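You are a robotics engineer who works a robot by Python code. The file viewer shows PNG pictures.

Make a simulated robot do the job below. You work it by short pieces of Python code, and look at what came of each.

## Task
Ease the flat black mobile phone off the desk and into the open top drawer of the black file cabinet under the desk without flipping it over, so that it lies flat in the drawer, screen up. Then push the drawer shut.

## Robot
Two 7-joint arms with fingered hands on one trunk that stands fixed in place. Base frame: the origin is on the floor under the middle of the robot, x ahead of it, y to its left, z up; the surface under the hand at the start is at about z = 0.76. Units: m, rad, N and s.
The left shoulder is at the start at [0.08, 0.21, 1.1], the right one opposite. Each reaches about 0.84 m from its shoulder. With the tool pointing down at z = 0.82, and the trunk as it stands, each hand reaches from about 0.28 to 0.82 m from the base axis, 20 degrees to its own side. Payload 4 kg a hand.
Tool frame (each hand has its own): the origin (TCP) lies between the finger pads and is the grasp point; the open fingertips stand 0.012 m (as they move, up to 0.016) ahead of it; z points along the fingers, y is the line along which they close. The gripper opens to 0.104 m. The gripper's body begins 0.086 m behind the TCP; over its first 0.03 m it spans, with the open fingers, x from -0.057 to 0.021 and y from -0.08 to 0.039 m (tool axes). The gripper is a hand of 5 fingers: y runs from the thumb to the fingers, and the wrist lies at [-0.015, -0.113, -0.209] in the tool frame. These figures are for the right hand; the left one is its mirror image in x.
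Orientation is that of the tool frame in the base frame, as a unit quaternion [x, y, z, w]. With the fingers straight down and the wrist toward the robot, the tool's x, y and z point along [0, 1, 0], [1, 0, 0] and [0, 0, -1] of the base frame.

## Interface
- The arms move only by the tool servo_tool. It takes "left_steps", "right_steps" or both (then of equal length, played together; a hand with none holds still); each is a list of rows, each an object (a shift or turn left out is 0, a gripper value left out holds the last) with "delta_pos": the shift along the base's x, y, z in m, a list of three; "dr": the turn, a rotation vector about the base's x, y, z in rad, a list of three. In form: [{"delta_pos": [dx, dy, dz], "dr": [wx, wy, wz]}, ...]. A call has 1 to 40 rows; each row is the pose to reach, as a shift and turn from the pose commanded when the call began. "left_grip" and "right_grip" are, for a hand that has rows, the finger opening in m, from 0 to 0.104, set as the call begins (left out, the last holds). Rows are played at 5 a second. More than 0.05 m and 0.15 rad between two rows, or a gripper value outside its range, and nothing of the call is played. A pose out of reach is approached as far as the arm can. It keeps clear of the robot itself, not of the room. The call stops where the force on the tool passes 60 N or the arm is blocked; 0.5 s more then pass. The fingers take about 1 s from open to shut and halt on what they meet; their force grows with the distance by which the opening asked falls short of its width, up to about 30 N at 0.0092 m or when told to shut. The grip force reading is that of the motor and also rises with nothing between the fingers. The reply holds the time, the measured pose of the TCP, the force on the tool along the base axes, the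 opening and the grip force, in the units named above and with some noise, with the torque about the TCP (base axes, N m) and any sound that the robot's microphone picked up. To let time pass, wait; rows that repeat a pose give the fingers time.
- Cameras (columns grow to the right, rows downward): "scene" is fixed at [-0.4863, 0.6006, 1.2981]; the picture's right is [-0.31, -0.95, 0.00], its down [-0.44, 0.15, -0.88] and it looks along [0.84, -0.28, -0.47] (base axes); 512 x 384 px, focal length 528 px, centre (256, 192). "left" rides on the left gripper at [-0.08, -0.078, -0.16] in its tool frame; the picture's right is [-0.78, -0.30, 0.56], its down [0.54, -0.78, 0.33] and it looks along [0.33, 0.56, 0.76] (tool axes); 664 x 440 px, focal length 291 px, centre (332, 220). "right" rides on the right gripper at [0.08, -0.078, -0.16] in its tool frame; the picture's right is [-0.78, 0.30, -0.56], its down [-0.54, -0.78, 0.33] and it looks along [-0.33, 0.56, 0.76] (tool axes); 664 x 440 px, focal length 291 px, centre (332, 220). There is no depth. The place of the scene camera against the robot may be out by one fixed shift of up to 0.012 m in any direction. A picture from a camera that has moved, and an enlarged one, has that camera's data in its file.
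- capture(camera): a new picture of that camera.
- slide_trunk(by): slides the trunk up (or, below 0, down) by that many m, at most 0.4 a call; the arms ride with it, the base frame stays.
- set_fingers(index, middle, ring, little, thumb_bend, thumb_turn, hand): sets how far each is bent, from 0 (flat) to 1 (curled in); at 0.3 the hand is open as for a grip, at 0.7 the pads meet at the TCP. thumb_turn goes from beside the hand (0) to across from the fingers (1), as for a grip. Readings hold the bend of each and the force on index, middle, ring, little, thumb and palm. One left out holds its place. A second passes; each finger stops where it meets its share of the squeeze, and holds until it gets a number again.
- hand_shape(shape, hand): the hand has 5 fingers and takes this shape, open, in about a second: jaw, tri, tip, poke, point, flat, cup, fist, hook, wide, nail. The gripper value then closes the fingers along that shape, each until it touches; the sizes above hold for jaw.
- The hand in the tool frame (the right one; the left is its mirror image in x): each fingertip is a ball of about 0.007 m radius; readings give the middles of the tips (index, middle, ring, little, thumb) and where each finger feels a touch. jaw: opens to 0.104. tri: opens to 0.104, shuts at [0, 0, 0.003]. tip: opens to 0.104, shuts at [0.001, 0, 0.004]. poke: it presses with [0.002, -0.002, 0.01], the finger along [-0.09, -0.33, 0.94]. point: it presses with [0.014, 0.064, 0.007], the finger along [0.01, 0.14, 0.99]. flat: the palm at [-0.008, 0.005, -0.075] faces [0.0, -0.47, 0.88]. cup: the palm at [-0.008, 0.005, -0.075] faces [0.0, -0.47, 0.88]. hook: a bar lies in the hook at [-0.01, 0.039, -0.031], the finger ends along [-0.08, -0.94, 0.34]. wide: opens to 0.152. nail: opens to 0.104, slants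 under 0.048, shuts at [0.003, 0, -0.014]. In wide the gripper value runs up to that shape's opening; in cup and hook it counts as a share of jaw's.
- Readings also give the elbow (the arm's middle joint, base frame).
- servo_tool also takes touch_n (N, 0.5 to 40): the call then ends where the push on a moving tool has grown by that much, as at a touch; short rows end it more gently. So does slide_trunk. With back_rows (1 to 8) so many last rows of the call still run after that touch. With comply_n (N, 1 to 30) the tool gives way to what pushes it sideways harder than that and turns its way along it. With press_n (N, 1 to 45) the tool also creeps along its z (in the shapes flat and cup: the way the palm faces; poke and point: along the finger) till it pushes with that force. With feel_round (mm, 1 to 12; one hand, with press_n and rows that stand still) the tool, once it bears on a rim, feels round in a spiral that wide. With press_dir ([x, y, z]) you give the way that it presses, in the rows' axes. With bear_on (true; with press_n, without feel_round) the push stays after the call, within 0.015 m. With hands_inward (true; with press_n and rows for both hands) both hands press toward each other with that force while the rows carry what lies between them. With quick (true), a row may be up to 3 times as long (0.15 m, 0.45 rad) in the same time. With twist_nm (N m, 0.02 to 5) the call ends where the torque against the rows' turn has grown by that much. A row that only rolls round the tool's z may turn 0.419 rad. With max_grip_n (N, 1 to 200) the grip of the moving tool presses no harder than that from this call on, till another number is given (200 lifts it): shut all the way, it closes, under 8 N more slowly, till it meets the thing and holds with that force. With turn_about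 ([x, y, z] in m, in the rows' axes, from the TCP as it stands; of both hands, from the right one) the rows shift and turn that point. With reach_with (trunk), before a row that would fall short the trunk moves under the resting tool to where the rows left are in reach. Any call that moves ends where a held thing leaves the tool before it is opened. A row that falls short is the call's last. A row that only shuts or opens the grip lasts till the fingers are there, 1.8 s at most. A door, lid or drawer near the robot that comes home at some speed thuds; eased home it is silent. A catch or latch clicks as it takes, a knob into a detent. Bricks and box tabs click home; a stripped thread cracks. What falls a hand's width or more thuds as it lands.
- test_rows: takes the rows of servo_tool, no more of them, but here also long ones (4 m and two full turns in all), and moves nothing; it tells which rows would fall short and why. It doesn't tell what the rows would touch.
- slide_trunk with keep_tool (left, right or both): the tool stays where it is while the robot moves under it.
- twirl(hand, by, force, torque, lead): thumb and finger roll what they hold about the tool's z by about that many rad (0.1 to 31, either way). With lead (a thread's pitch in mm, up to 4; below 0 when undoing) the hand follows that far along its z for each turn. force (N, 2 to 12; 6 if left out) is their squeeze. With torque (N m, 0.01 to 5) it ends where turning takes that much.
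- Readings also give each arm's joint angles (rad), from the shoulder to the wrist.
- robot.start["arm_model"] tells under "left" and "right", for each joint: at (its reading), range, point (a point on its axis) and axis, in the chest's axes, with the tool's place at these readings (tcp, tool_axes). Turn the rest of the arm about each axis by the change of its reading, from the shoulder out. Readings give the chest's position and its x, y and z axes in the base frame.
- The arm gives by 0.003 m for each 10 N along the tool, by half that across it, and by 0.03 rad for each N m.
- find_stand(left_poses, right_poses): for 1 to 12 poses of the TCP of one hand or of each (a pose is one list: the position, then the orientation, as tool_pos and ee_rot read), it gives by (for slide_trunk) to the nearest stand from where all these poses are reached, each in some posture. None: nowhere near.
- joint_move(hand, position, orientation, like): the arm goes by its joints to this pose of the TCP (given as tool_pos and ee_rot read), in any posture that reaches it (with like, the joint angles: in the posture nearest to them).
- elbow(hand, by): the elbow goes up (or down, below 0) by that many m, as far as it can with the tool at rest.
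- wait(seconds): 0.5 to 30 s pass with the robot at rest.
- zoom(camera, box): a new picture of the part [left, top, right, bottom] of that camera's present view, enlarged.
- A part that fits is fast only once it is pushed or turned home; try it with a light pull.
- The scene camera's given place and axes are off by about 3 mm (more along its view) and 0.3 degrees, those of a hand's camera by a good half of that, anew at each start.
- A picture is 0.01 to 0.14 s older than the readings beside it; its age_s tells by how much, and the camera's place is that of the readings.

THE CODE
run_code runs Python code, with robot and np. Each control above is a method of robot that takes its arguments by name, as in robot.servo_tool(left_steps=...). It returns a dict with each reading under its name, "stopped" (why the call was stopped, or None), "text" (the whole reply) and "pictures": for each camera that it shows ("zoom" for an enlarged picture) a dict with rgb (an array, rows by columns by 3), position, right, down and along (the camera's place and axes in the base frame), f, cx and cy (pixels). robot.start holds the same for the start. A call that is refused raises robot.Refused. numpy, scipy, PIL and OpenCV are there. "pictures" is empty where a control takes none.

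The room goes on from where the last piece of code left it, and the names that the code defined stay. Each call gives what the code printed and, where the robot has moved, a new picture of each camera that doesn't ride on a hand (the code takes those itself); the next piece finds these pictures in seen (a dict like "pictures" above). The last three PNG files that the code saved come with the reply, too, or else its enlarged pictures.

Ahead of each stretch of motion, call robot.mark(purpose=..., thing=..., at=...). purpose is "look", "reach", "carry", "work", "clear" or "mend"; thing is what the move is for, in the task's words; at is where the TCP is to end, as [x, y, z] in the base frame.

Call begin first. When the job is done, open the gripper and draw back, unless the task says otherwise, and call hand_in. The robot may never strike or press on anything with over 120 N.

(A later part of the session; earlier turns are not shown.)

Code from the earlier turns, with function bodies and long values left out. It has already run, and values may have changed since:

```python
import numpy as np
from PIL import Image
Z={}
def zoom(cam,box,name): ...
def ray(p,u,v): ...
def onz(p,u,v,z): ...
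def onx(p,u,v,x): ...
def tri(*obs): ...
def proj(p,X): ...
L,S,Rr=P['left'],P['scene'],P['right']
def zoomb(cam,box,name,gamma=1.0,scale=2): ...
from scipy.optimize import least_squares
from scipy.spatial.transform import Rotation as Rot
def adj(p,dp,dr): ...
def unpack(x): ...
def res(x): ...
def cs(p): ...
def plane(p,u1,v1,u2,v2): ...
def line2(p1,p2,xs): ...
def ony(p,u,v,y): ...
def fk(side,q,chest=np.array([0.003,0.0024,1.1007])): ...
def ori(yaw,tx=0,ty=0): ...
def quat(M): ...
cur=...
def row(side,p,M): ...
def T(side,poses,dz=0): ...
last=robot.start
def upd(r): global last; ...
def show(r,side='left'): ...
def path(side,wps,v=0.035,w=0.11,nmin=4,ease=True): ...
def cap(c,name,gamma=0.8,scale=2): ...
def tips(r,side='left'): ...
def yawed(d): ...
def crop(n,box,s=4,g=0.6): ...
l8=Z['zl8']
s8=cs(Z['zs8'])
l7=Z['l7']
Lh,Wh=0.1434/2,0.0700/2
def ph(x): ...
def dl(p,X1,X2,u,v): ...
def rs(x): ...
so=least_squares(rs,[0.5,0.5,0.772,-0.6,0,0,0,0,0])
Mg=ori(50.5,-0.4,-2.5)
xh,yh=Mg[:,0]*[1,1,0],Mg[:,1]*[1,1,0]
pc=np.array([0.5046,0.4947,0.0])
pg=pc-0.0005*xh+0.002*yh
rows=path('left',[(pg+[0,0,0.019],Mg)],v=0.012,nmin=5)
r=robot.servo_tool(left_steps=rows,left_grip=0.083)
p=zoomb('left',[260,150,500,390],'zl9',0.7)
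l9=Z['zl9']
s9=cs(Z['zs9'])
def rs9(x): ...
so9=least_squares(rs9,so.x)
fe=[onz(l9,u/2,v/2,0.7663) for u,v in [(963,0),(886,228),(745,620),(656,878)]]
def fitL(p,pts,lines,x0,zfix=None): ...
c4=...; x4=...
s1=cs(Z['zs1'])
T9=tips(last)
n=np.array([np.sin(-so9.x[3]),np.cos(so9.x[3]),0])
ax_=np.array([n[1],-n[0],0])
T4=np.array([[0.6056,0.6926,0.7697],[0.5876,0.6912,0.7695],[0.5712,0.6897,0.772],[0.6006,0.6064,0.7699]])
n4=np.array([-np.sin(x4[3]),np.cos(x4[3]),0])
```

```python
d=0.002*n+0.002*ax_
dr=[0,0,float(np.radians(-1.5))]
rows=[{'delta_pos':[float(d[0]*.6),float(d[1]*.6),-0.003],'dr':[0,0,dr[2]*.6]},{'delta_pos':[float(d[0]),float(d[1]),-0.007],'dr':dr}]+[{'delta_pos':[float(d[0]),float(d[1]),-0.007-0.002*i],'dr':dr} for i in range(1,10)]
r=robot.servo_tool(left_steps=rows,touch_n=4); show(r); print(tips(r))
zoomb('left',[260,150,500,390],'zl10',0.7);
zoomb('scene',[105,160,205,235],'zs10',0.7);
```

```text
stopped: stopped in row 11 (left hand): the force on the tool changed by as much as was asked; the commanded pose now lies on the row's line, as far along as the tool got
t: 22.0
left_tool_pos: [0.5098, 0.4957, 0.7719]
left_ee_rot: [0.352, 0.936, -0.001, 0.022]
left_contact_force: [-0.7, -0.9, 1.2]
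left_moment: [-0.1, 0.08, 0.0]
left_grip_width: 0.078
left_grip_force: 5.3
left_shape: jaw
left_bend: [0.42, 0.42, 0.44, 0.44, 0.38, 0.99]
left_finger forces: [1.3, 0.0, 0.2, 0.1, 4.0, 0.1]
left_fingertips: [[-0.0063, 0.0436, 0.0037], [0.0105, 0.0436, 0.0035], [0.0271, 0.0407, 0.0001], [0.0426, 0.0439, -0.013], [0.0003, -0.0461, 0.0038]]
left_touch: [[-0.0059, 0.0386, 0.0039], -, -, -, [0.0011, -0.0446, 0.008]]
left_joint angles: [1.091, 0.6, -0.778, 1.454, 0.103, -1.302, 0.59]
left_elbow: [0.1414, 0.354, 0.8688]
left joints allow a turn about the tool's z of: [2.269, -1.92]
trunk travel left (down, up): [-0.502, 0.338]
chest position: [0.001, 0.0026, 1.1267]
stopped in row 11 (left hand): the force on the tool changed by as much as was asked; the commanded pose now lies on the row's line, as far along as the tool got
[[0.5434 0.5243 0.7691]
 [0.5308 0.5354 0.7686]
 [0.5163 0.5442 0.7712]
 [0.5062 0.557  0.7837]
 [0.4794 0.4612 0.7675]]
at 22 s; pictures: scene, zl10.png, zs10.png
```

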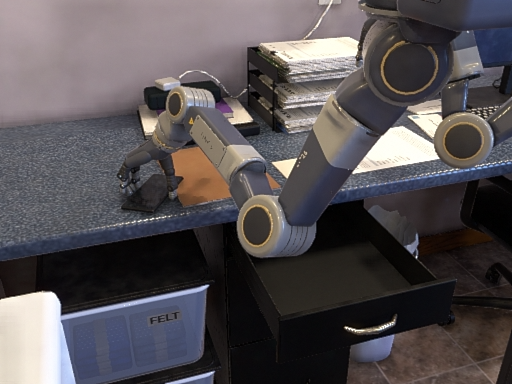

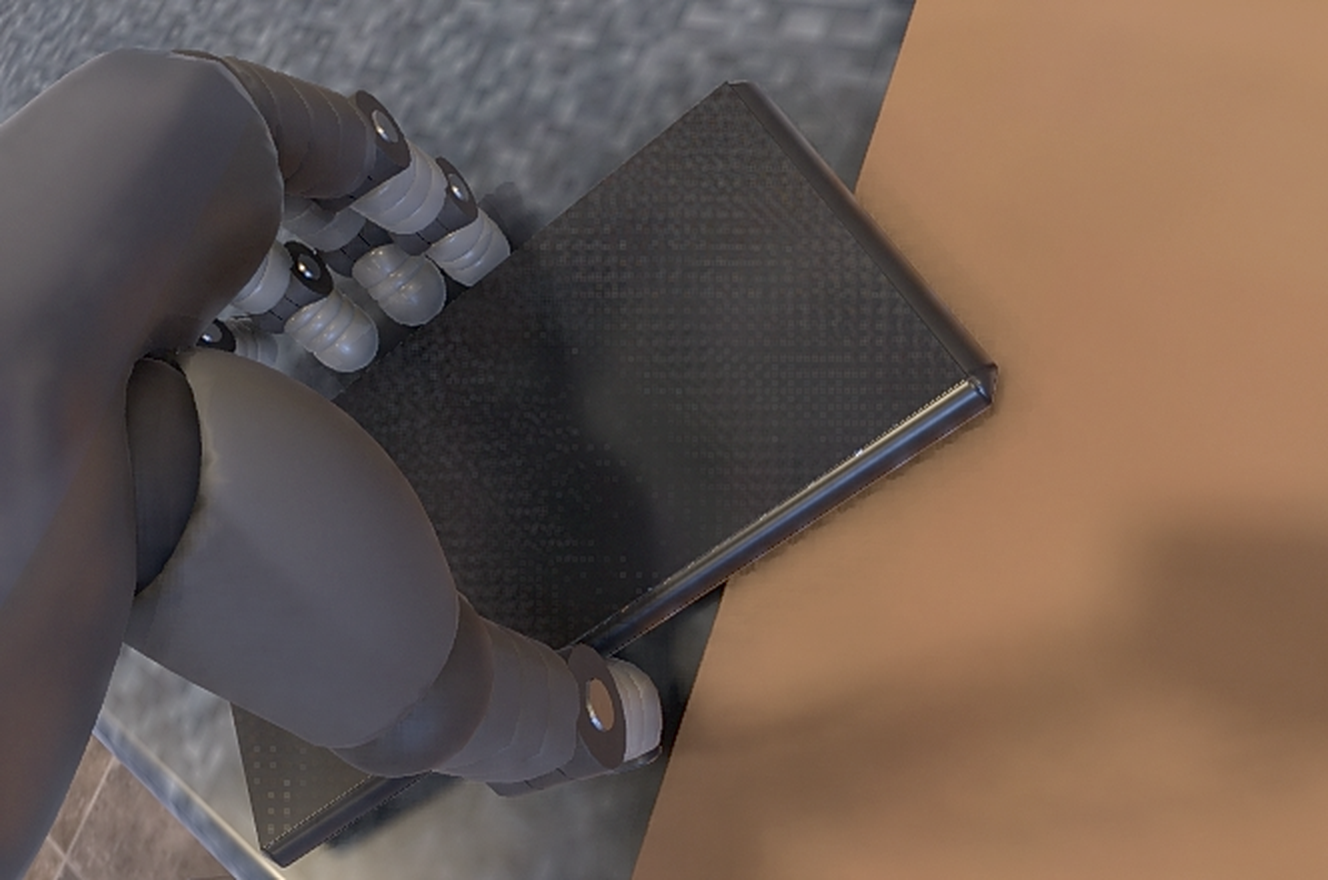

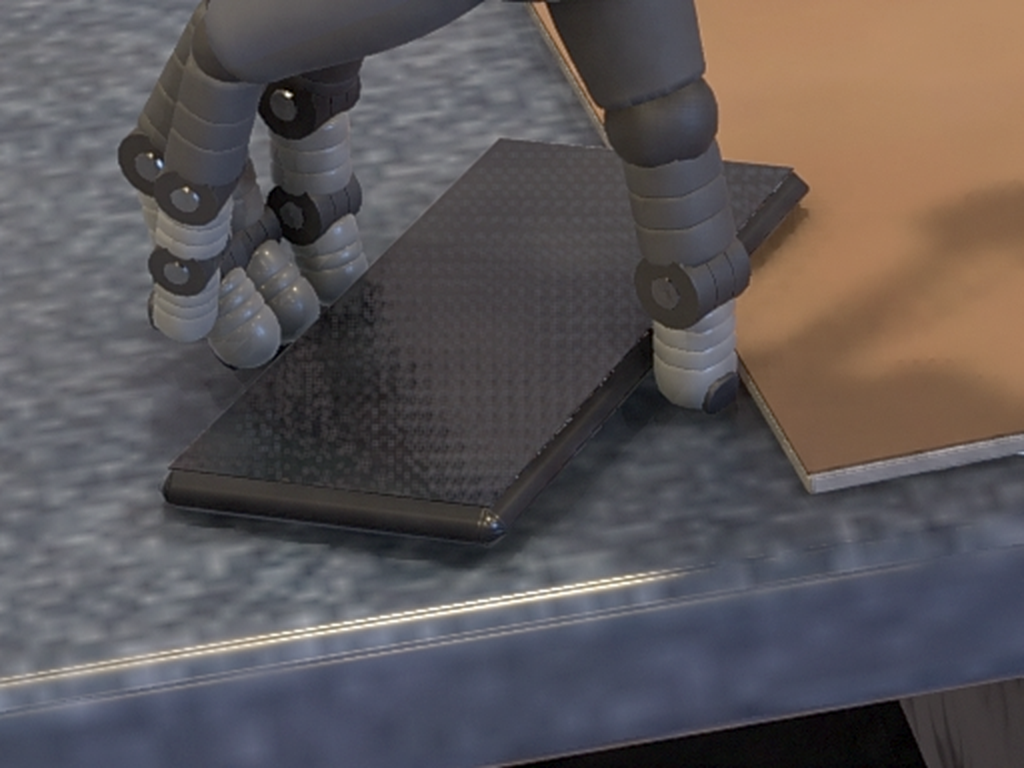

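```python
def intool(x,pos,M):
    c=ph(x); return {k:M.T@(v-pos) for k,v in c.items()}
def depth(c,tp):
    # top plane's tool z at each tip, minus the tip's z (negative: tip centre is below the top face)
    A=np.array([[v[0],v[1],1] for v in c.values()]); k=np.linalg.lstsq(A,[v[2] for v in c.values()],rcond=None)[0]
    return np.array([k@[t[0],np.sign(t[1])*0.037,1]-t[2] for t in np.array(tp)[[0,1,2,4]]])*1000, k
def camtool(p):
    # the picture's camera expressed in the tool frame (nominal mount), so that pose noise drops out
    q=dict(p); Mc=np.array([Z['l1'][k] for k in('right','down','along')]).T
    q.update(CT); return q
M0_=Rot.from_quat(robot.start['left_ee_rot']).as_matrix()
Mnow=cur['left'][1]; 
CT={'position':np.array([-0.08,-0.078,-0.16])}
Rc=np.mean([Mx.T@np.array([pp[k] for k in('right','down','along')]).T for pp,Mx in [(L,M0_),(Z['zl10'],Mnow)]],0)
U,_,Vt=np.linalg.svd(Rc); Rc=U@Vt
CT.update(right=Rc[:,0],down=Rc[:,1],along=Rc[:,2]); print(CT)
x0=[0,0,0.003,np.pi,0,np.pi]
def fitT(name,pts,lines):
    x,c=fitL(camtool(Z[name]),pts,lines,x0); cc=ph(x); print(name,'centre',x[:3],'ypr',np.degrees(x[3:]-x0[3:]),'cost',round(c,2)); return x,cc
_,c4=fitT('zl4',[('A',1050,328),('B',785,1),('D',259,818)],[('B','C',300,358),('A','D',630,590)])
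print(depth(c4,[[-0.007,0.0433,0.004],[0.011,0.0423,0.0033],[0.0273,0.0411,0.0],[0.042,0.0383,-0.0126],[-0.0003,-0.0428,0.0018]]))
_,c10=fitT('zl10',[('A',968,378),('B',726,84),('D',260,846)],[('B','C',334,402),('A','D',566,645)])
print(depth(c10,last['left_fingertips']))
```

```text
{'position': array([-0.08 , -0.078, -0.16 ]), 'right': array([-0.7765, -0.2952,  0.5567]), 'down': array([ 0.5342, -0.7769,  0.3333]), 'along': array([0.3341, 0.5562, 0.7609])}
zl4 centre [-0.0047  0.0004  0.0024] ypr [-4.8318 -2.732  -1.5286] cost 2.03
(array([-0.4227, -0.538 ,  2.0236, -0.7935]), array([-0.0453,  0.0306,  0.0021]))
zl10 centre [ 0.0019 -0.0003 -0.0012] ypr [-5.9318 -0.7667 -3.6942] cost 1.66
(array([-2.4305, -2.342 ,  0.9478, -7.4293]), array([-0.0066,  0.0656, -0.0012]))
at 22 s; pictures: none, as the robot has not moved
```

```python
xh=cur['left'][1][:,0]
dr=[float(v) for v in np.radians(1.0)*xh]
r=robot.servo_tool(left_steps=[{'delta_pos':[0,0,-0.0007],'dr':[v/2 for v in dr]},{'delta_pos':[0,0,-0.0014],'dr':dr}]); show(r); print(tips(r))
r=robot.servo_tool(left_steps=[{'delta_pos':[0,0,0]}]*2,left_grip=0.058,max_grip_n=18); show(r); print(tips(r))
zoomb('left',[260,150,500,390],'zl11',0.7);
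zoomb('scene',[105,160,205,235],'zs11',0.7);
```

```text
stopped: None
t: 22.9
left_tool_pos: [0.5087, 0.4959, 0.771]
left_ee_rot: [0.352, 0.936, -0.007, 0.019]
left_contact_force: [-0.5, -0.3, 4.0]
left_moment: [0.17, -0.1, -0.03]
left_grip_width: 0.0755
left_grip_force: 0.0
left_shape: jaw
left_bend: [0.41, 0.42, 0.43, 0.45, 0.4, 0.99]
left_finger forces: [0.3, 4.7, 0.0, 0.0, 0.6, 0.0]
left_fingertips: [[-0.0063, 0.0436, 0.0037], [0.0113, 0.044, 0.0028], [0.0276, 0.0418, -0.0003], [0.0426, 0.0428, -0.0138], [-0.0006, -0.0476, 0.0033]]
left_touch: [[-0.0072, 0.0383, 0.004], [0.0143, 0.0442, 0.0113], -, -, [0.0011, -0.0392, 0.0027]]
left_joint angles: [1.086, 0.611, -0.775, 1.443, 0.113, -1.309, 0.585]
left_elbow: [0.1442, 0.3611, 0.8736]
left joints allow a turn about the tool's z of: [2.094, -1.92]
trunk travel left (down, up): [-0.502, 0.338]
chest position: [0.0024, 0.0015, 1.1274]
[[0.5423 0.5244 0.7676]
 [0.5293 0.5364 0.7678]
 [0.5155 0.5455 0.7702]
 [0.5045 0.5565 0.7831]
 [0.4779 0.4596 0.7677]]
stopped: None
t: 24.2
left_tool_pos: [0.5087, 0.4963, 0.7712]
left_ee_rot: [0.352, 0.936, -0.007, 0.019]
left_contact_force: [0.2, 0.7, 4.2]
left_mean force: [0.49, 0.22, 4.27]
left_moment: [0.09, -0.02, -0.07]
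left_grip_width: 0.0773
left_grip_force: 18.3
left_shape: jaw
left_bend: [0.42, 0.44, 0.46, 0.46, 0.39, 0.99]
left_finger forces: [6.3, 7.0, 2.3, 0.0, 13.4, 0.1]
left_fingertips: [[-0.006, 0.0424, 0.0044], [0.0109, 0.0407, 0.0044], [0.0276, 0.0392, 0.0005], [0.0416, 0.0408, -0.0113], [0.0002, -0.044, 0.0047]]
left_touch: [[-0.006, 0.0376, 0.0057], [0.0129, 0.0386, 0.006], [0.0273, 0.0344, -0.0002], -, [-0.0004, -0.0394, 0.0035]]
left_joint angles: [1.086, 0.613, -0.773, 1.442, 0.115, -1.309, 0.583]
left_elbow: [0.1428, 0.3585, 0.8722]
left joints allow a turn about the tool's z of: [2.094, -1.92]
trunk travel left (down, up): [-0.502, 0.338]
chest position: [0.0024, 0.0017, 1.1273]
[[0.5413 0.5241 0.7671]
 [0.5275 0.534  0.7664]
 [0.5138 0.5439 0.7696]
 [0.504  0.5547 0.7808]
 [0.4797 0.4632 0.7665]]
at 24 s; pictures: scene, zl11.png, zs11.png
```

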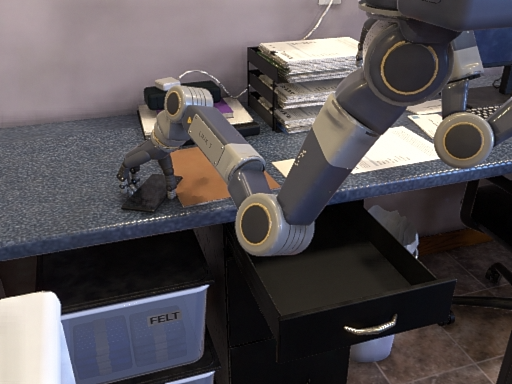

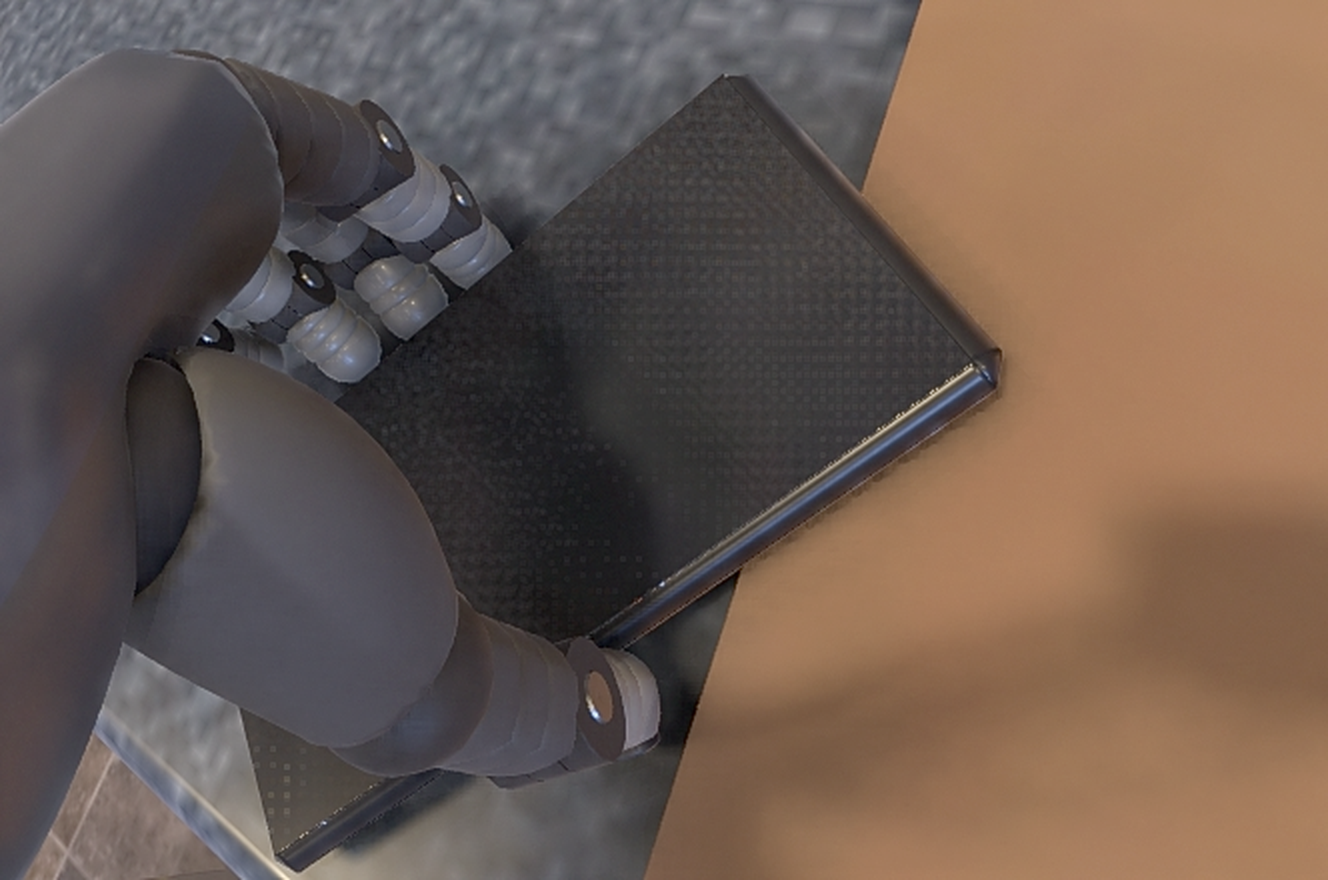

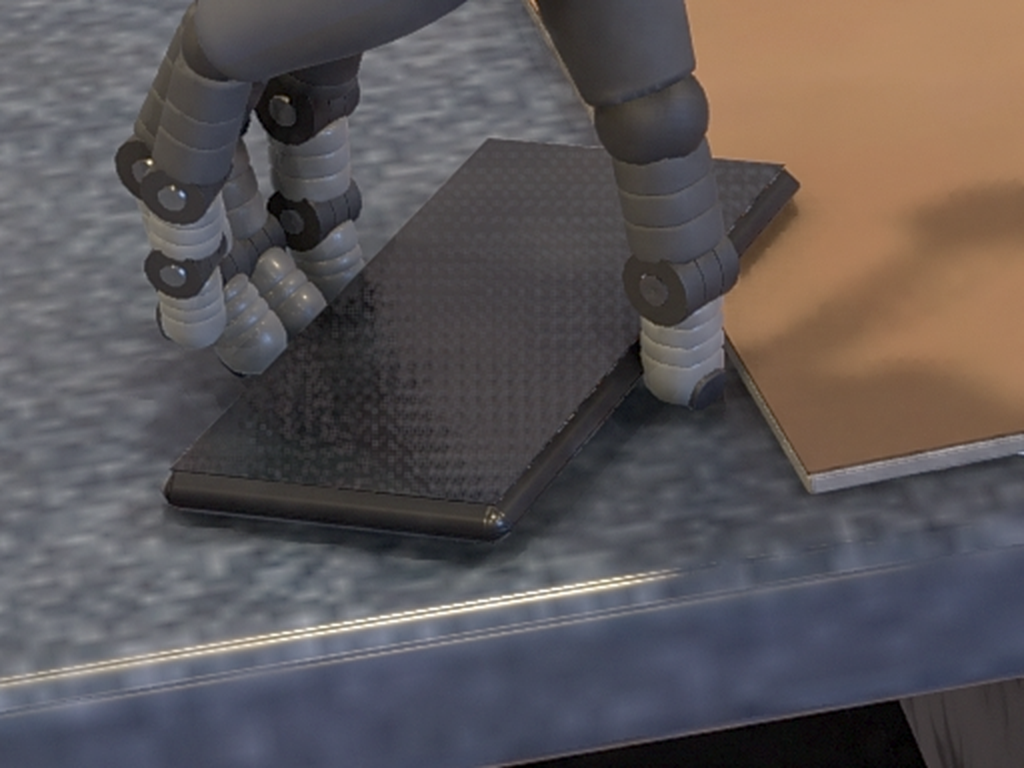

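```python
x11,c11=fitT('zl11',[('A',972,363),('B',722,77),('D',274,852)],[('B','C',338,400),('A','D',590,635)])
print(depth(c11,last['left_fingertips']))
Mpt=Rot.from_euler('ZYX',x11[3:6]).as_matrix()   # phone axes in the tool frame
def hand_for(yaw_deg,Mpt): return Rot.from_euler('z',yaw_deg,degrees=True).as_matrix()@Mpt.T
Mnow=cur['left'][1]; print('phone now',Rot.from_matrix(Mnow@Mpt).as_euler('ZYX',degrees=True))
Mp=hand_for(-90,Mpt)
p0=cur['left'][0]
wps=[(p0+[0,0,0.008],Mnow),(p0+[-0.003,-0.012,0.019],hand_for(-38,Mpt)),([0.492,0.41,0.791],hand_for(-62,Mpt)),([0.465,0.29,0.791],Mp)]
rows=path('left',wps,v=0.014,w=0.07); print(len(rows)); t=robot.test_rows(left_steps=rows)['text']; print(t)
for q in rows: print(cur['left'][0]+q['delta_pos'],np.degrees(q['dr']).round(1))
assert t.startswith('every row')
robot.mark(purpose='carry',thing='black mobile phone',at=[0.318,0.228,0.617])
r=robot.servo_tool(left_steps=rows); show(r); print(tips(r))
zoomb('left',[260,150,500,390],'zl12',0.7);
cap('left','l12',0.6);
```

```text
zl11 centre [ 0.0009 -0.0004 -0.0009] ypr [-7.3349 -0.7731 -2.4495] cost 1.85
(array([-3.6278, -3.7616,  0.0061, -7.2443]), array([-0.0079,  0.0442, -0.0009]))
phone now [-33.8826  -1.5298  -2.7303]
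20
every row is in reach
left fingertips at the last pose, as now bent (base frame): [[0.508, 0.279, 0.786], [0.508, 0.296, 0.787], [0.508, 0.313, 0.79], [0.511, 0.327, 0.803], [0.422, 0.296, 0.784]]
[0.5087 0.4963 0.7737] [0. 0. 0.]
[0.5087 0.4962 0.7801] [ 0. -0. -0.]
[0.5068 0.4889 0.7886] [ 2.4 -0.3 -2.5]
[0.5043 0.478  0.7904] [ 3.1 -0.5 -6.2]
[0.5022 0.4667 0.7906] [  3.1  -0.6 -10. ]
[0.5    0.4548 0.7908] [  3.1  -0.7 -14.1]
[0.4979 0.4422 0.7909] [  3.1  -0.8 -18.3]
[0.4956 0.4294 0.791 ] [  3.   -0.9 -22.3]
[0.4933 0.4166 0.791 ] [  3.   -1.  -26.2]
[0.4908 0.4038 0.791 ] [  3.   -1.1 -29.8]
[0.4881 0.391  0.791 ] [  3.   -1.1 -33.2]
[0.4854 0.378  0.791 ] [  2.9  -1.2 -36.6]
[0.4825 0.3649 0.791 ] [  2.9  -1.3 -39.8]
[0.4796 0.3517 0.791 ] [  2.9  -1.4 -43. ]
[0.4765 0.3382 0.791 ] [  2.9  -1.5 -46.1]
[0.4733 0.3247 0.791 ] [  2.8  -1.6 -49.1]
[0.4701 0.3109 0.791 ] [  2.8  -1.7 -52. ]
[0.4673 0.2993 0.791 ] [  2.8  -1.7 -54.3]
[0.4656 0.2923 0.791 ] [  2.7  -1.7 -55.6]
[0.465 0.29  0.791] [  2.7  -1.8 -56.1]
stopped: None
t: 28.7
left_tool_pos: [0.4639, 0.2896, 0.7895]
left_ee_rot: [0.75, 0.661, 0.007, 0.015]
left_contact_force: [0.5, -0.2, -2.1]
left_moment: [0.03, -0.01, -0.01]
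left_grip_width: 0.0762
left_grip_force: 18.3
left_shape: jaw
left_bend: [0.43, 0.44, 0.46, 0.47, 0.4, 1.0]
left_finger forces: [6.7, 5.2, 3.0, 0.0, 15.1, 0.1]
left_fingertips: [[-0.0056, 0.042, 0.0057], [0.0108, 0.0406, 0.0035], [0.0282, 0.0395, -0.0001], [0.0421, 0.04, -0.0119], [0.0015, -0.0457, 0.0048]]
left_touch: [[-0.0058, 0.0378, 0.0044], [0.0107, 0.0363, 0.0027], [0.0268, 0.0342, -0.0002], -, [0.0007, -0.04, 0.0044]]
left_joint angles: [1.26, 0.319, -1.014, 1.904, 0.473, -1.395, -0.223]
left_elbow: [0.0892, 0.2941, 0.8345]
left joints allow a turn about the tool's z of: [3.316, -1.571]
trunk travel left (down, up): [-0.502, 0.338]
chest position: [0.0028, 0.0018, 1.1272]
[[0.505  0.2787 0.7852]
 [0.5056 0.2952 0.7872]
 [0.5066 0.3126 0.7906]
 [0.5085 0.3265 0.8023]
 [0.4189 0.2968 0.7832]]
at 29 s; pictures: scene, zl12.png, l12.png
```

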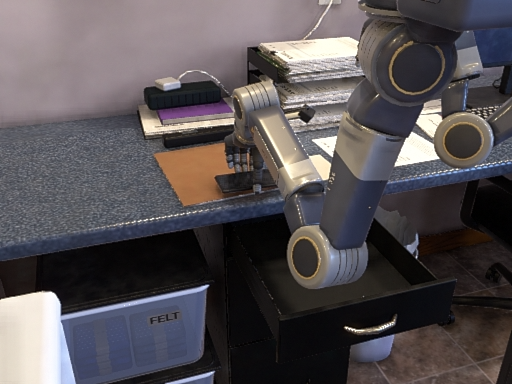

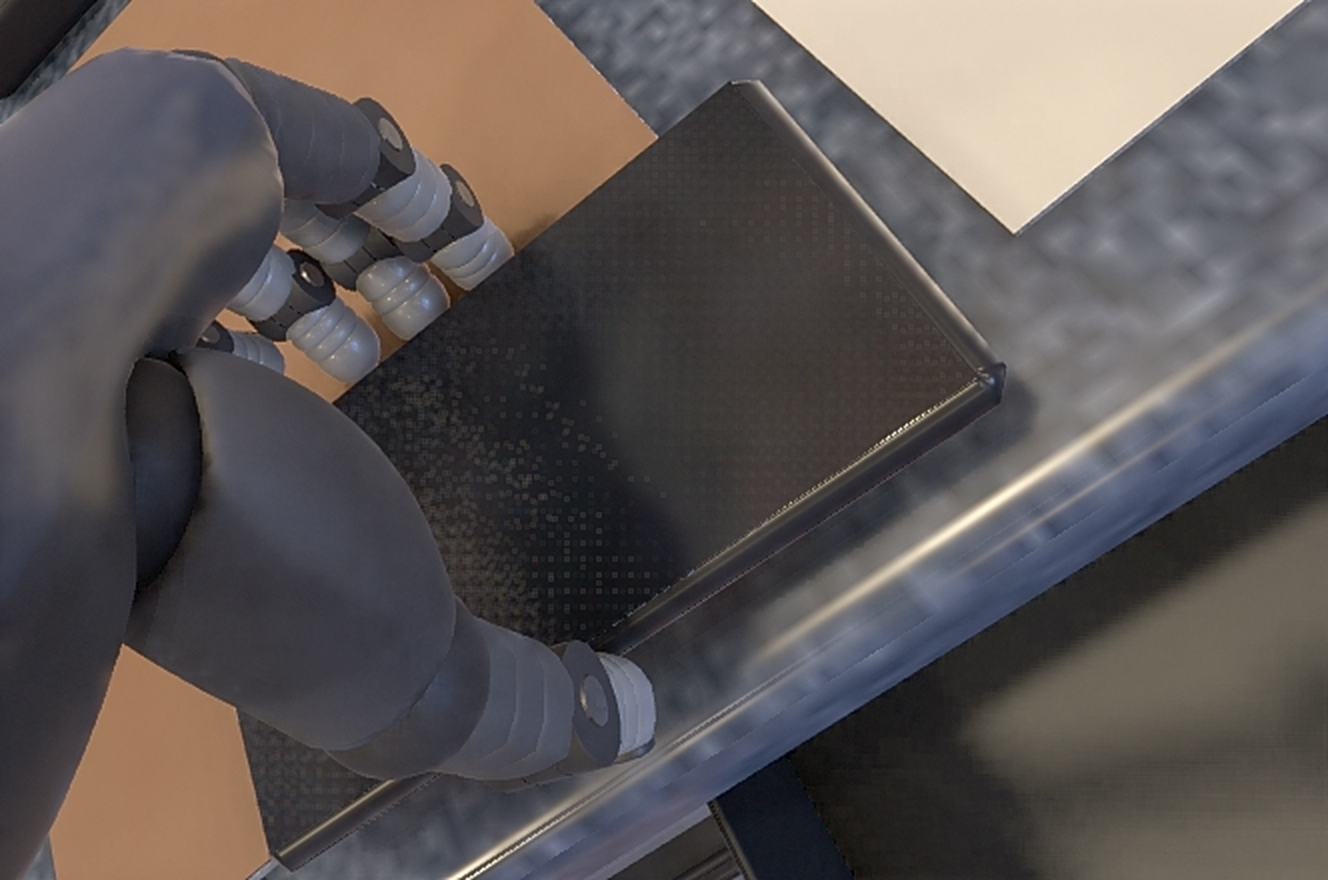

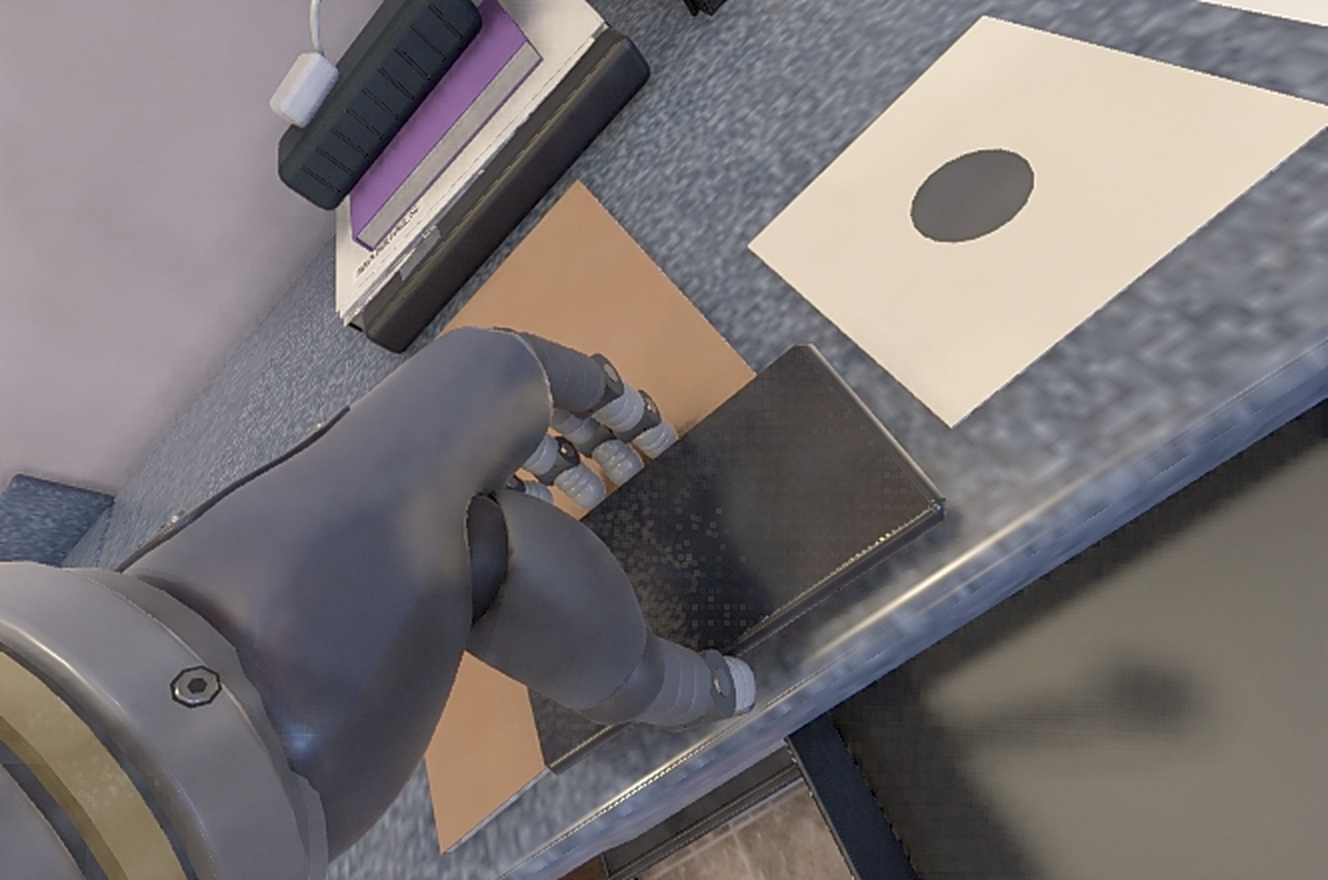

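```python
W=Image.new('RGB',(2*480,3*320))
for i,nm in enumerate(['zl11','zl12']):
    for j,box in enumerate([(430,145,550,225),(90,360,210,440),(310,15,430,95)]):
        W.paste(crop(nm,box),(480*i,320*j))
W.save('cmp.png')
x12,c12=fitT('zl12',[('A',977,376),('B',729,84),('D',270,852)],[('B','C',336,402),('A','D',592,637)])
print(depth(c12,last['left_fingertips']))
Mpt2=Rot.from_euler('ZYX',x12[3:6]).as_matrix(); print('phone now',Rot.from_matrix(cur['left'][1]@Mpt2).as_euler('ZYX',degrees=True))
Mp=hand_for(-90,Mpt2)
wps=[([0.40,0.255,0.791],Mp),([0.345,0.232,0.785],Mp),([0.322,0.226,0.75],Mp),([0.318,0.225,0.69],Mp),([0.318,0.225,0.635],Mp)]
rows=path('left',wps,v=0.017,w=0.07); print(len(rows)); t=robot.test_rows(left_steps=rows)['text']; print(t)
for q in rows: print(cur['left'][0]+q['delta_pos'],np.degrees(q['dr']).round(1))
```

```text
zl12 centre [ 0.0011 -0.0008 -0.0005] ypr [-6.6578 -1.5573 -2.2301] cost 0.55
(array([-4.4245, -2.5933,  0.6154, -6.7807]), array([-0.0225,  0.0418, -0.0004]))
phone now [-90.5245   0.8145  -0.484 ]
21
every row is in reach
left fingertips at the last pose, as now bent (base frame): [[0.361, 0.215, 0.632], [0.361, 0.232, 0.633], [0.362, 0.249, 0.636], [0.364, 0.263, 0.648], [0.276, 0.232, 0.629]]
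[0.4616 0.2882 0.7897] [-0. -0.  0.]
[0.4546 0.284  0.7901] [-0.2 -0.1  0.1]
[0.443  0.2773 0.7906] [-0.4 -0.2  0.3]
[0.4288 0.2695 0.7909] [-0.6 -0.4  0.4]
[0.4146 0.2621 0.791 ] [-0.8 -0.4  0.5]
[0.4002 0.2551 0.791 ] [-0.8 -0.5  0.5]
[0.3848 0.248  0.7905] [-0.8 -0.5  0.5]
[0.3688 0.241  0.7892] [-0.8 -0.5  0.5]
[0.354  0.2351 0.787 ] [-0.8 -0.5  0.5]
[0.342  0.2311 0.7837] [-0.8 -0.5  0.5]
[0.331  0.2282 0.7719] [-0.8 -0.5  0.5]
[0.3232 0.2263 0.7555] [-0.8 -0.5  0.5]
[0.3208 0.2257 0.7403] [-0.8 -0.5  0.5]
[0.3193 0.2253 0.7244] [-0.8 -0.5  0.5]
[0.3184 0.2251 0.7078] [-0.8 -0.5  0.5]
[0.318  0.225  0.6914] [-0.8 -0.5  0.5]
[0.318  0.225  0.6753] [-0.8 -0.5  0.5]
[0.318  0.225  0.6592] [-0.8 -0.5  0.5]
[0.318  0.225  0.6458] [-0.8 -0.5  0.5]
[0.318  0.225  0.6377] [-0.8 -0.5  0.5]
[0.318 0.225 0.635] [-0.8 -0.5  0.5]
at 29 s; pictures: scene, cmp.png
```

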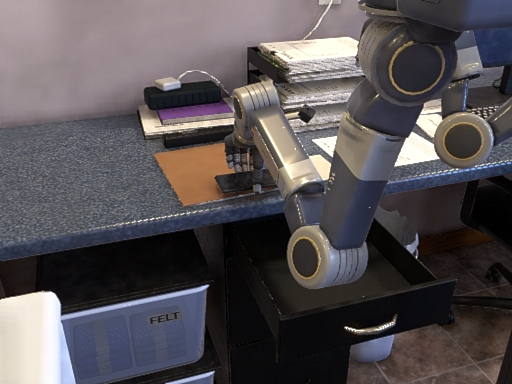

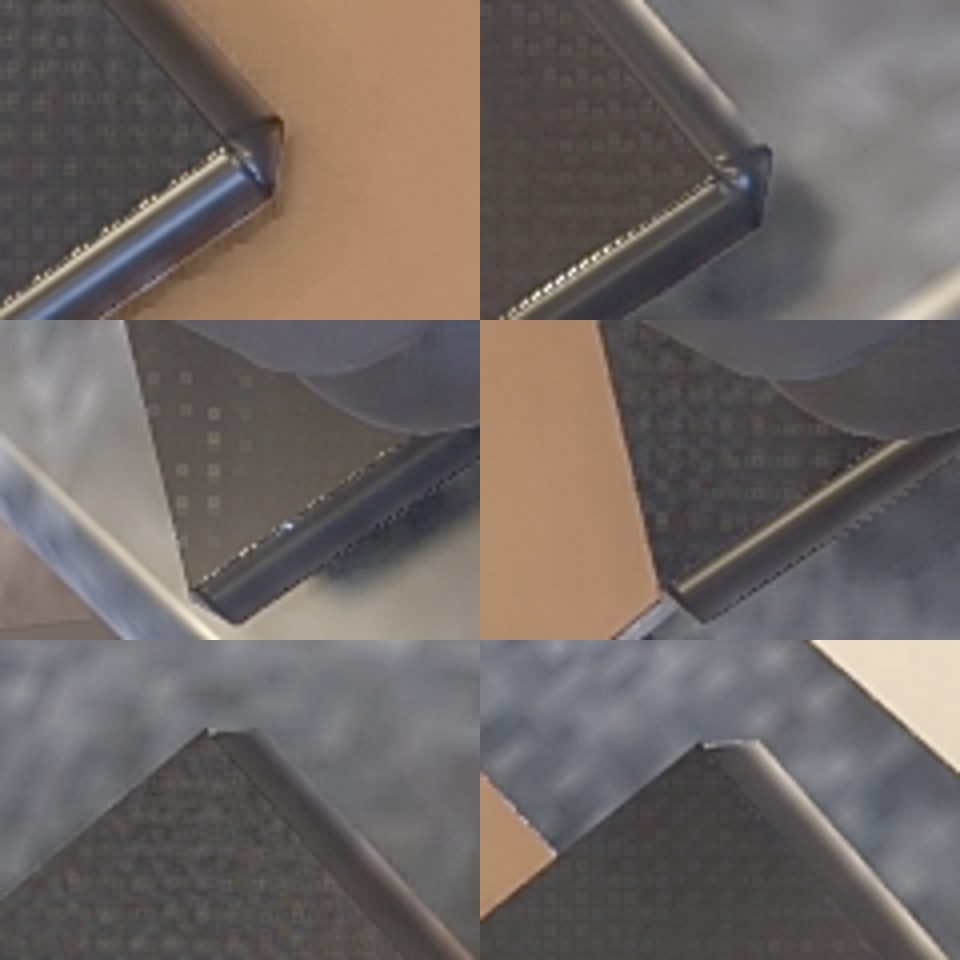

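```python
robot.mark(purpose='carry',thing='black mobile phone',at=[0.318,0.225,0.617])
r=robot.servo_tool(left_steps=rows); show(r); print(tips(r))
zoomb('left',[260,150,500,390],'zl13',0.6);
cap('left','l13',0.6); cap('right','r13',0.6);
```

```text
stopped: None
t: 34.1
left_tool_pos: [0.3185, 0.2259, 0.6346]
left_ee_rot: [0.747, 0.664, 0.006, 0.026]
left_contact_force: [0.2, -0.2, -1.6]
left_moment: [-0.03, -0.01, -0.02]
left_grip_width: 0.0753
left_grip_force: 18.0
left_shape: jaw
left_bend: [0.43, 0.44, 0.46, 0.47, 0.4, 0.99]
left_finger forces: [6.6, 5.3, 2.8, 0.0, 14.9, 0.0]
left_fingertips: [[-0.0067, 0.0414, 0.0043], [0.0108, 0.0406, 0.0035], [0.0276, 0.0384, -0.0005], [0.0421, 0.04, -0.0119], [-0.0004, -0.0456, 0.003]]
left_touch: [[-0.0063, 0.0375, 0.0043], [0.0107, 0.0351, 0.0038], [0.0268, 0.0341, 0.0009], -, [0.0, -0.0405, 0.0033]]
left_joint angles: [1.288, -0.644, -0.393, 1.906, 0.461, -1.04, -1.297]
left_elbow: [0.0165, 0.0248, 0.896]
left joints allow a turn about the tool's z of: [4.712, -0.349]
trunk travel left (down, up): [-0.502, 0.338]
chest position: [0.0023, 0.001, 1.1271]
[[0.359  0.2143 0.6324]
 [0.3602 0.2318 0.6327]
 [0.3598 0.2488 0.6362]
 [0.3626 0.2634 0.6473]
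 [0.2733 0.2307 0.6295]]
at 34 s; pictures: scene, zl13.png, l13.png, r13.png
```

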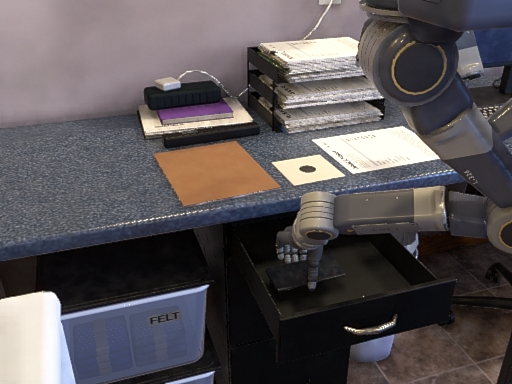

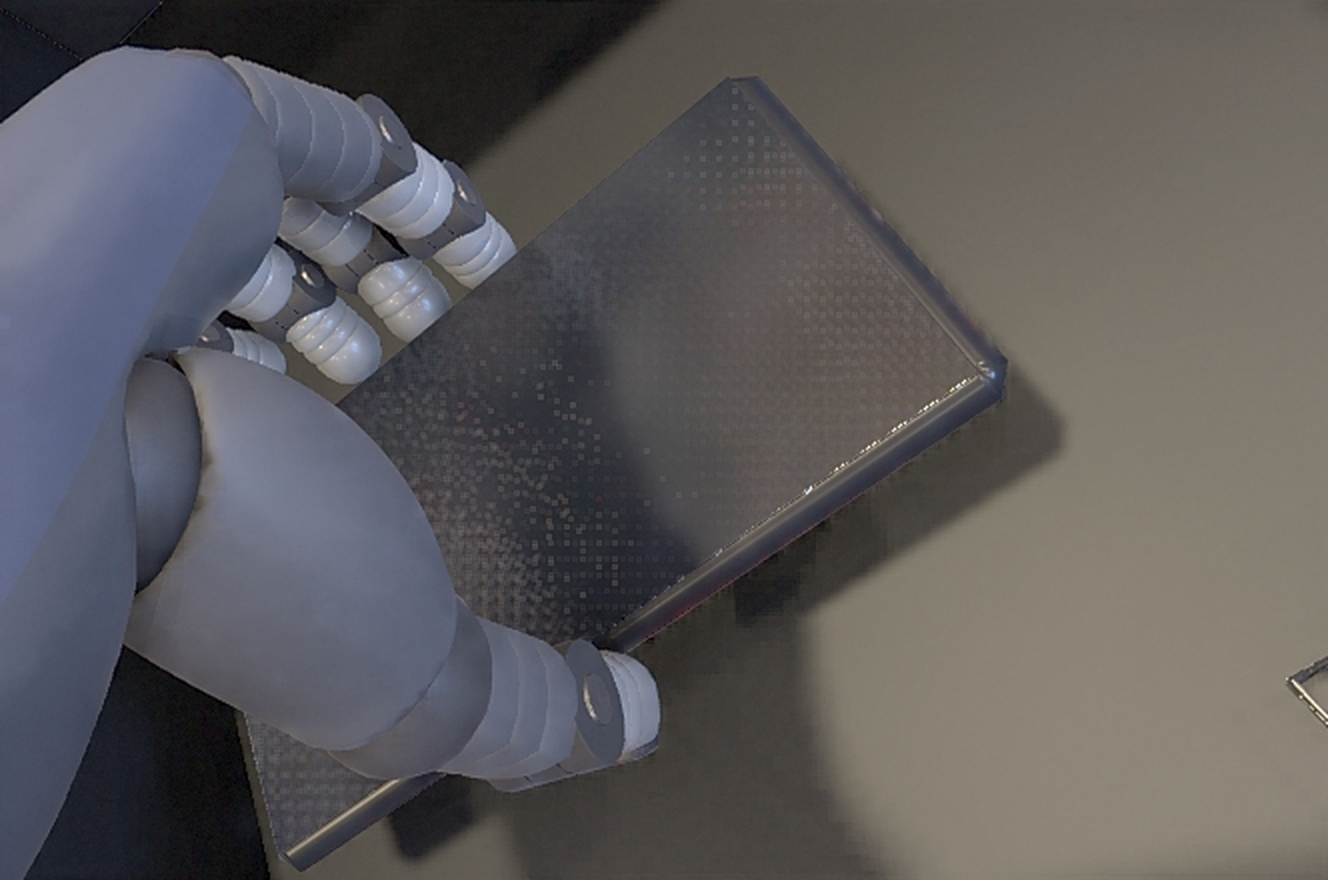

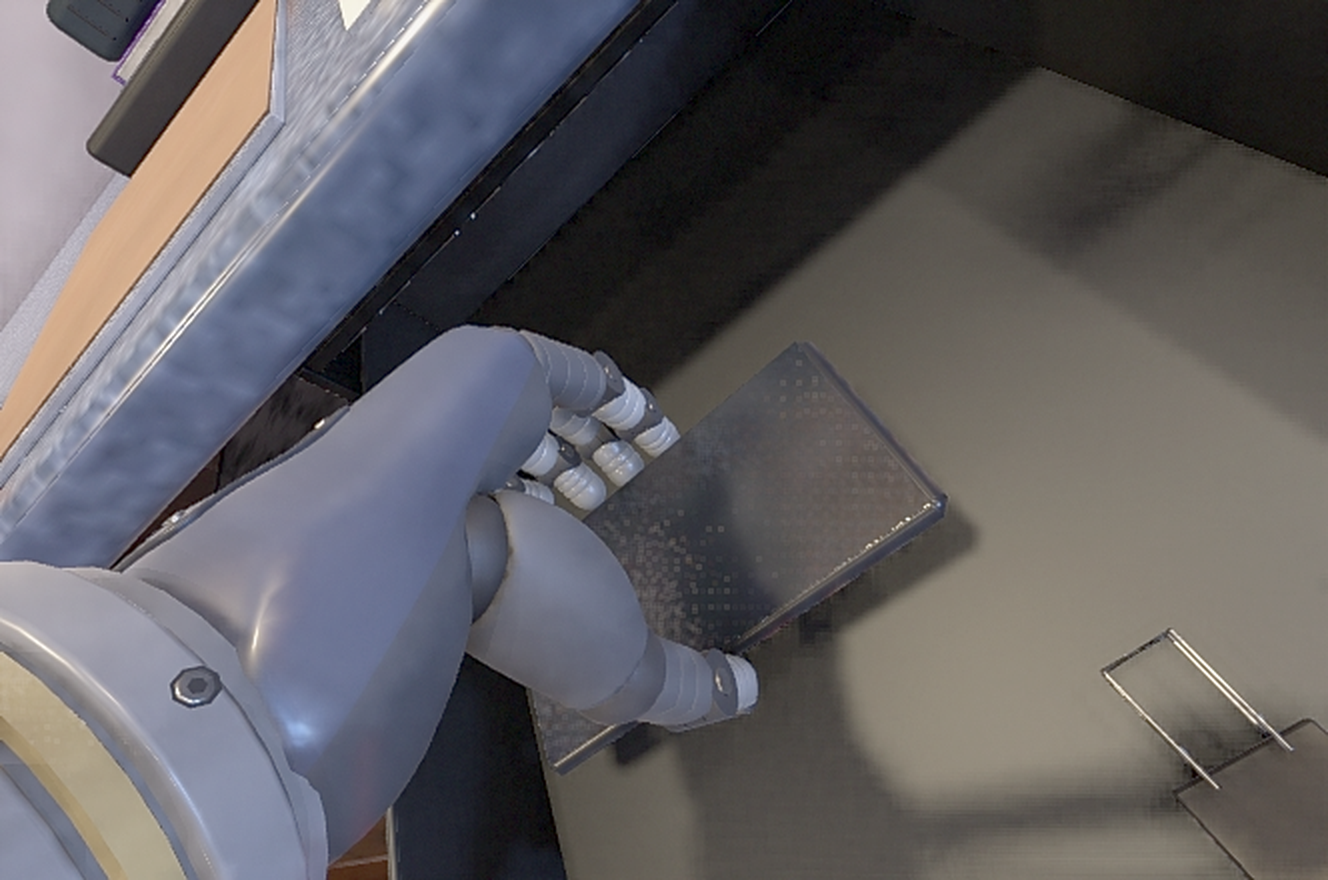

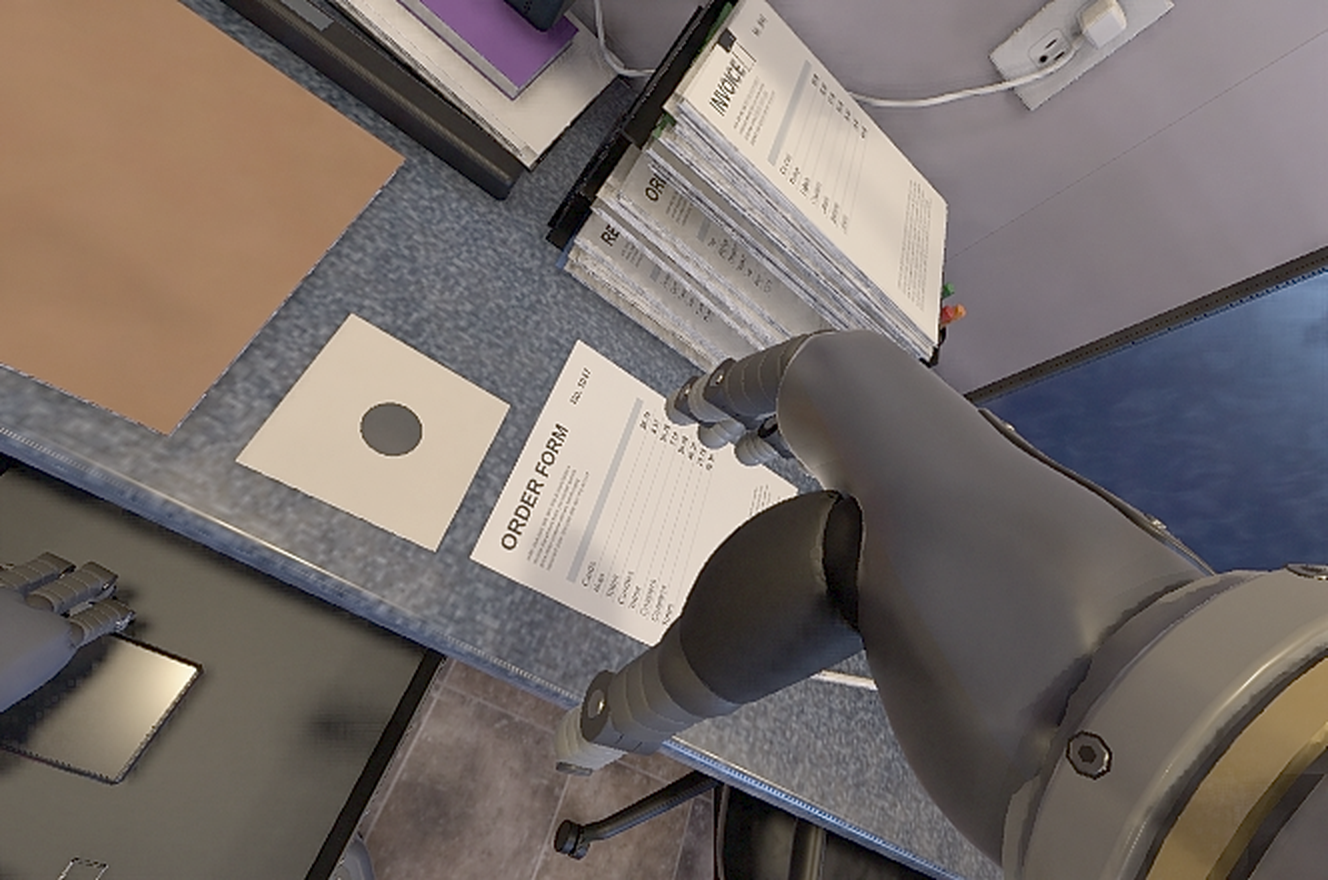

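```python
xh=cur['left'][1][:,0]; dr=np.radians(1.7)*xh
zs_=[-0.004,-0.008,-0.012,-0.015]+[-0.015-0.002*i for i in range(1,8)]
rows=[{'delta_pos':[0,0,z],'dr':[float(v) for v in dr*min(1,(i+1)/4)]} for i,z in enumerate(zs_)]
r=robot.servo_tool(left_steps=rows,touch_n=3); show(r); print(tips(r))
zoomb('left',[260,150,500,390],'zl14',0.6);
zoomb('scene',[255,235,365,315],'zs14',0.5);
```

```text
stopped: None
t: 36.6
left_tool_pos: [0.3205, 0.2274, 0.6078]
left_ee_rot: [0.748, 0.664, -0.003, 0.014]
left_contact_force: [0.5, -0.5, -1.0]
left_moment: [0.01, -0.07, -0.03]
left_grip_width: 0.0744
left_grip_force: 17.6
left_shape: jaw
left_bend: [0.43, 0.44, 0.46, 0.47, 0.41, 0.99]
left_finger forces: [6.4, 6.1, 2.1, 0.1, 14.1, 0.0]
left_fingertips: [[-0.0046, 0.0417, 0.0038], [0.0108, 0.0406, 0.0035], [0.0286, 0.0391, 0.0012], [0.0421, 0.04, -0.0119], [-0.0004, -0.0456, 0.003]]
left_touch: [[-0.0069, 0.0371, 0.0037], [0.0097, 0.0361, 0.0053], [0.0266, 0.0343, 0.0009], -, [0.0007, -0.0401, 0.004]]
left_joint angles: [1.306, -0.609, -0.414, 1.81, 0.438, -0.986, -1.302]
left_elbow: [0.0261, 0.0308, 0.8935]
left joints allow a turn about the tool's z of: [4.538, -0.349]
trunk travel left (down, up): [-0.502, 0.338]
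chest position: [0.0023, 0.001, 1.1269]
[[0.3614 0.2178 0.6048]
 [0.3621 0.2332 0.6047]
 [0.3627 0.2511 0.6066]
 [0.365  0.2648 0.6194]
 [0.2752 0.2323 0.604 ]]
at 37 s; pictures: scene, zl14.png, zs14.png
```

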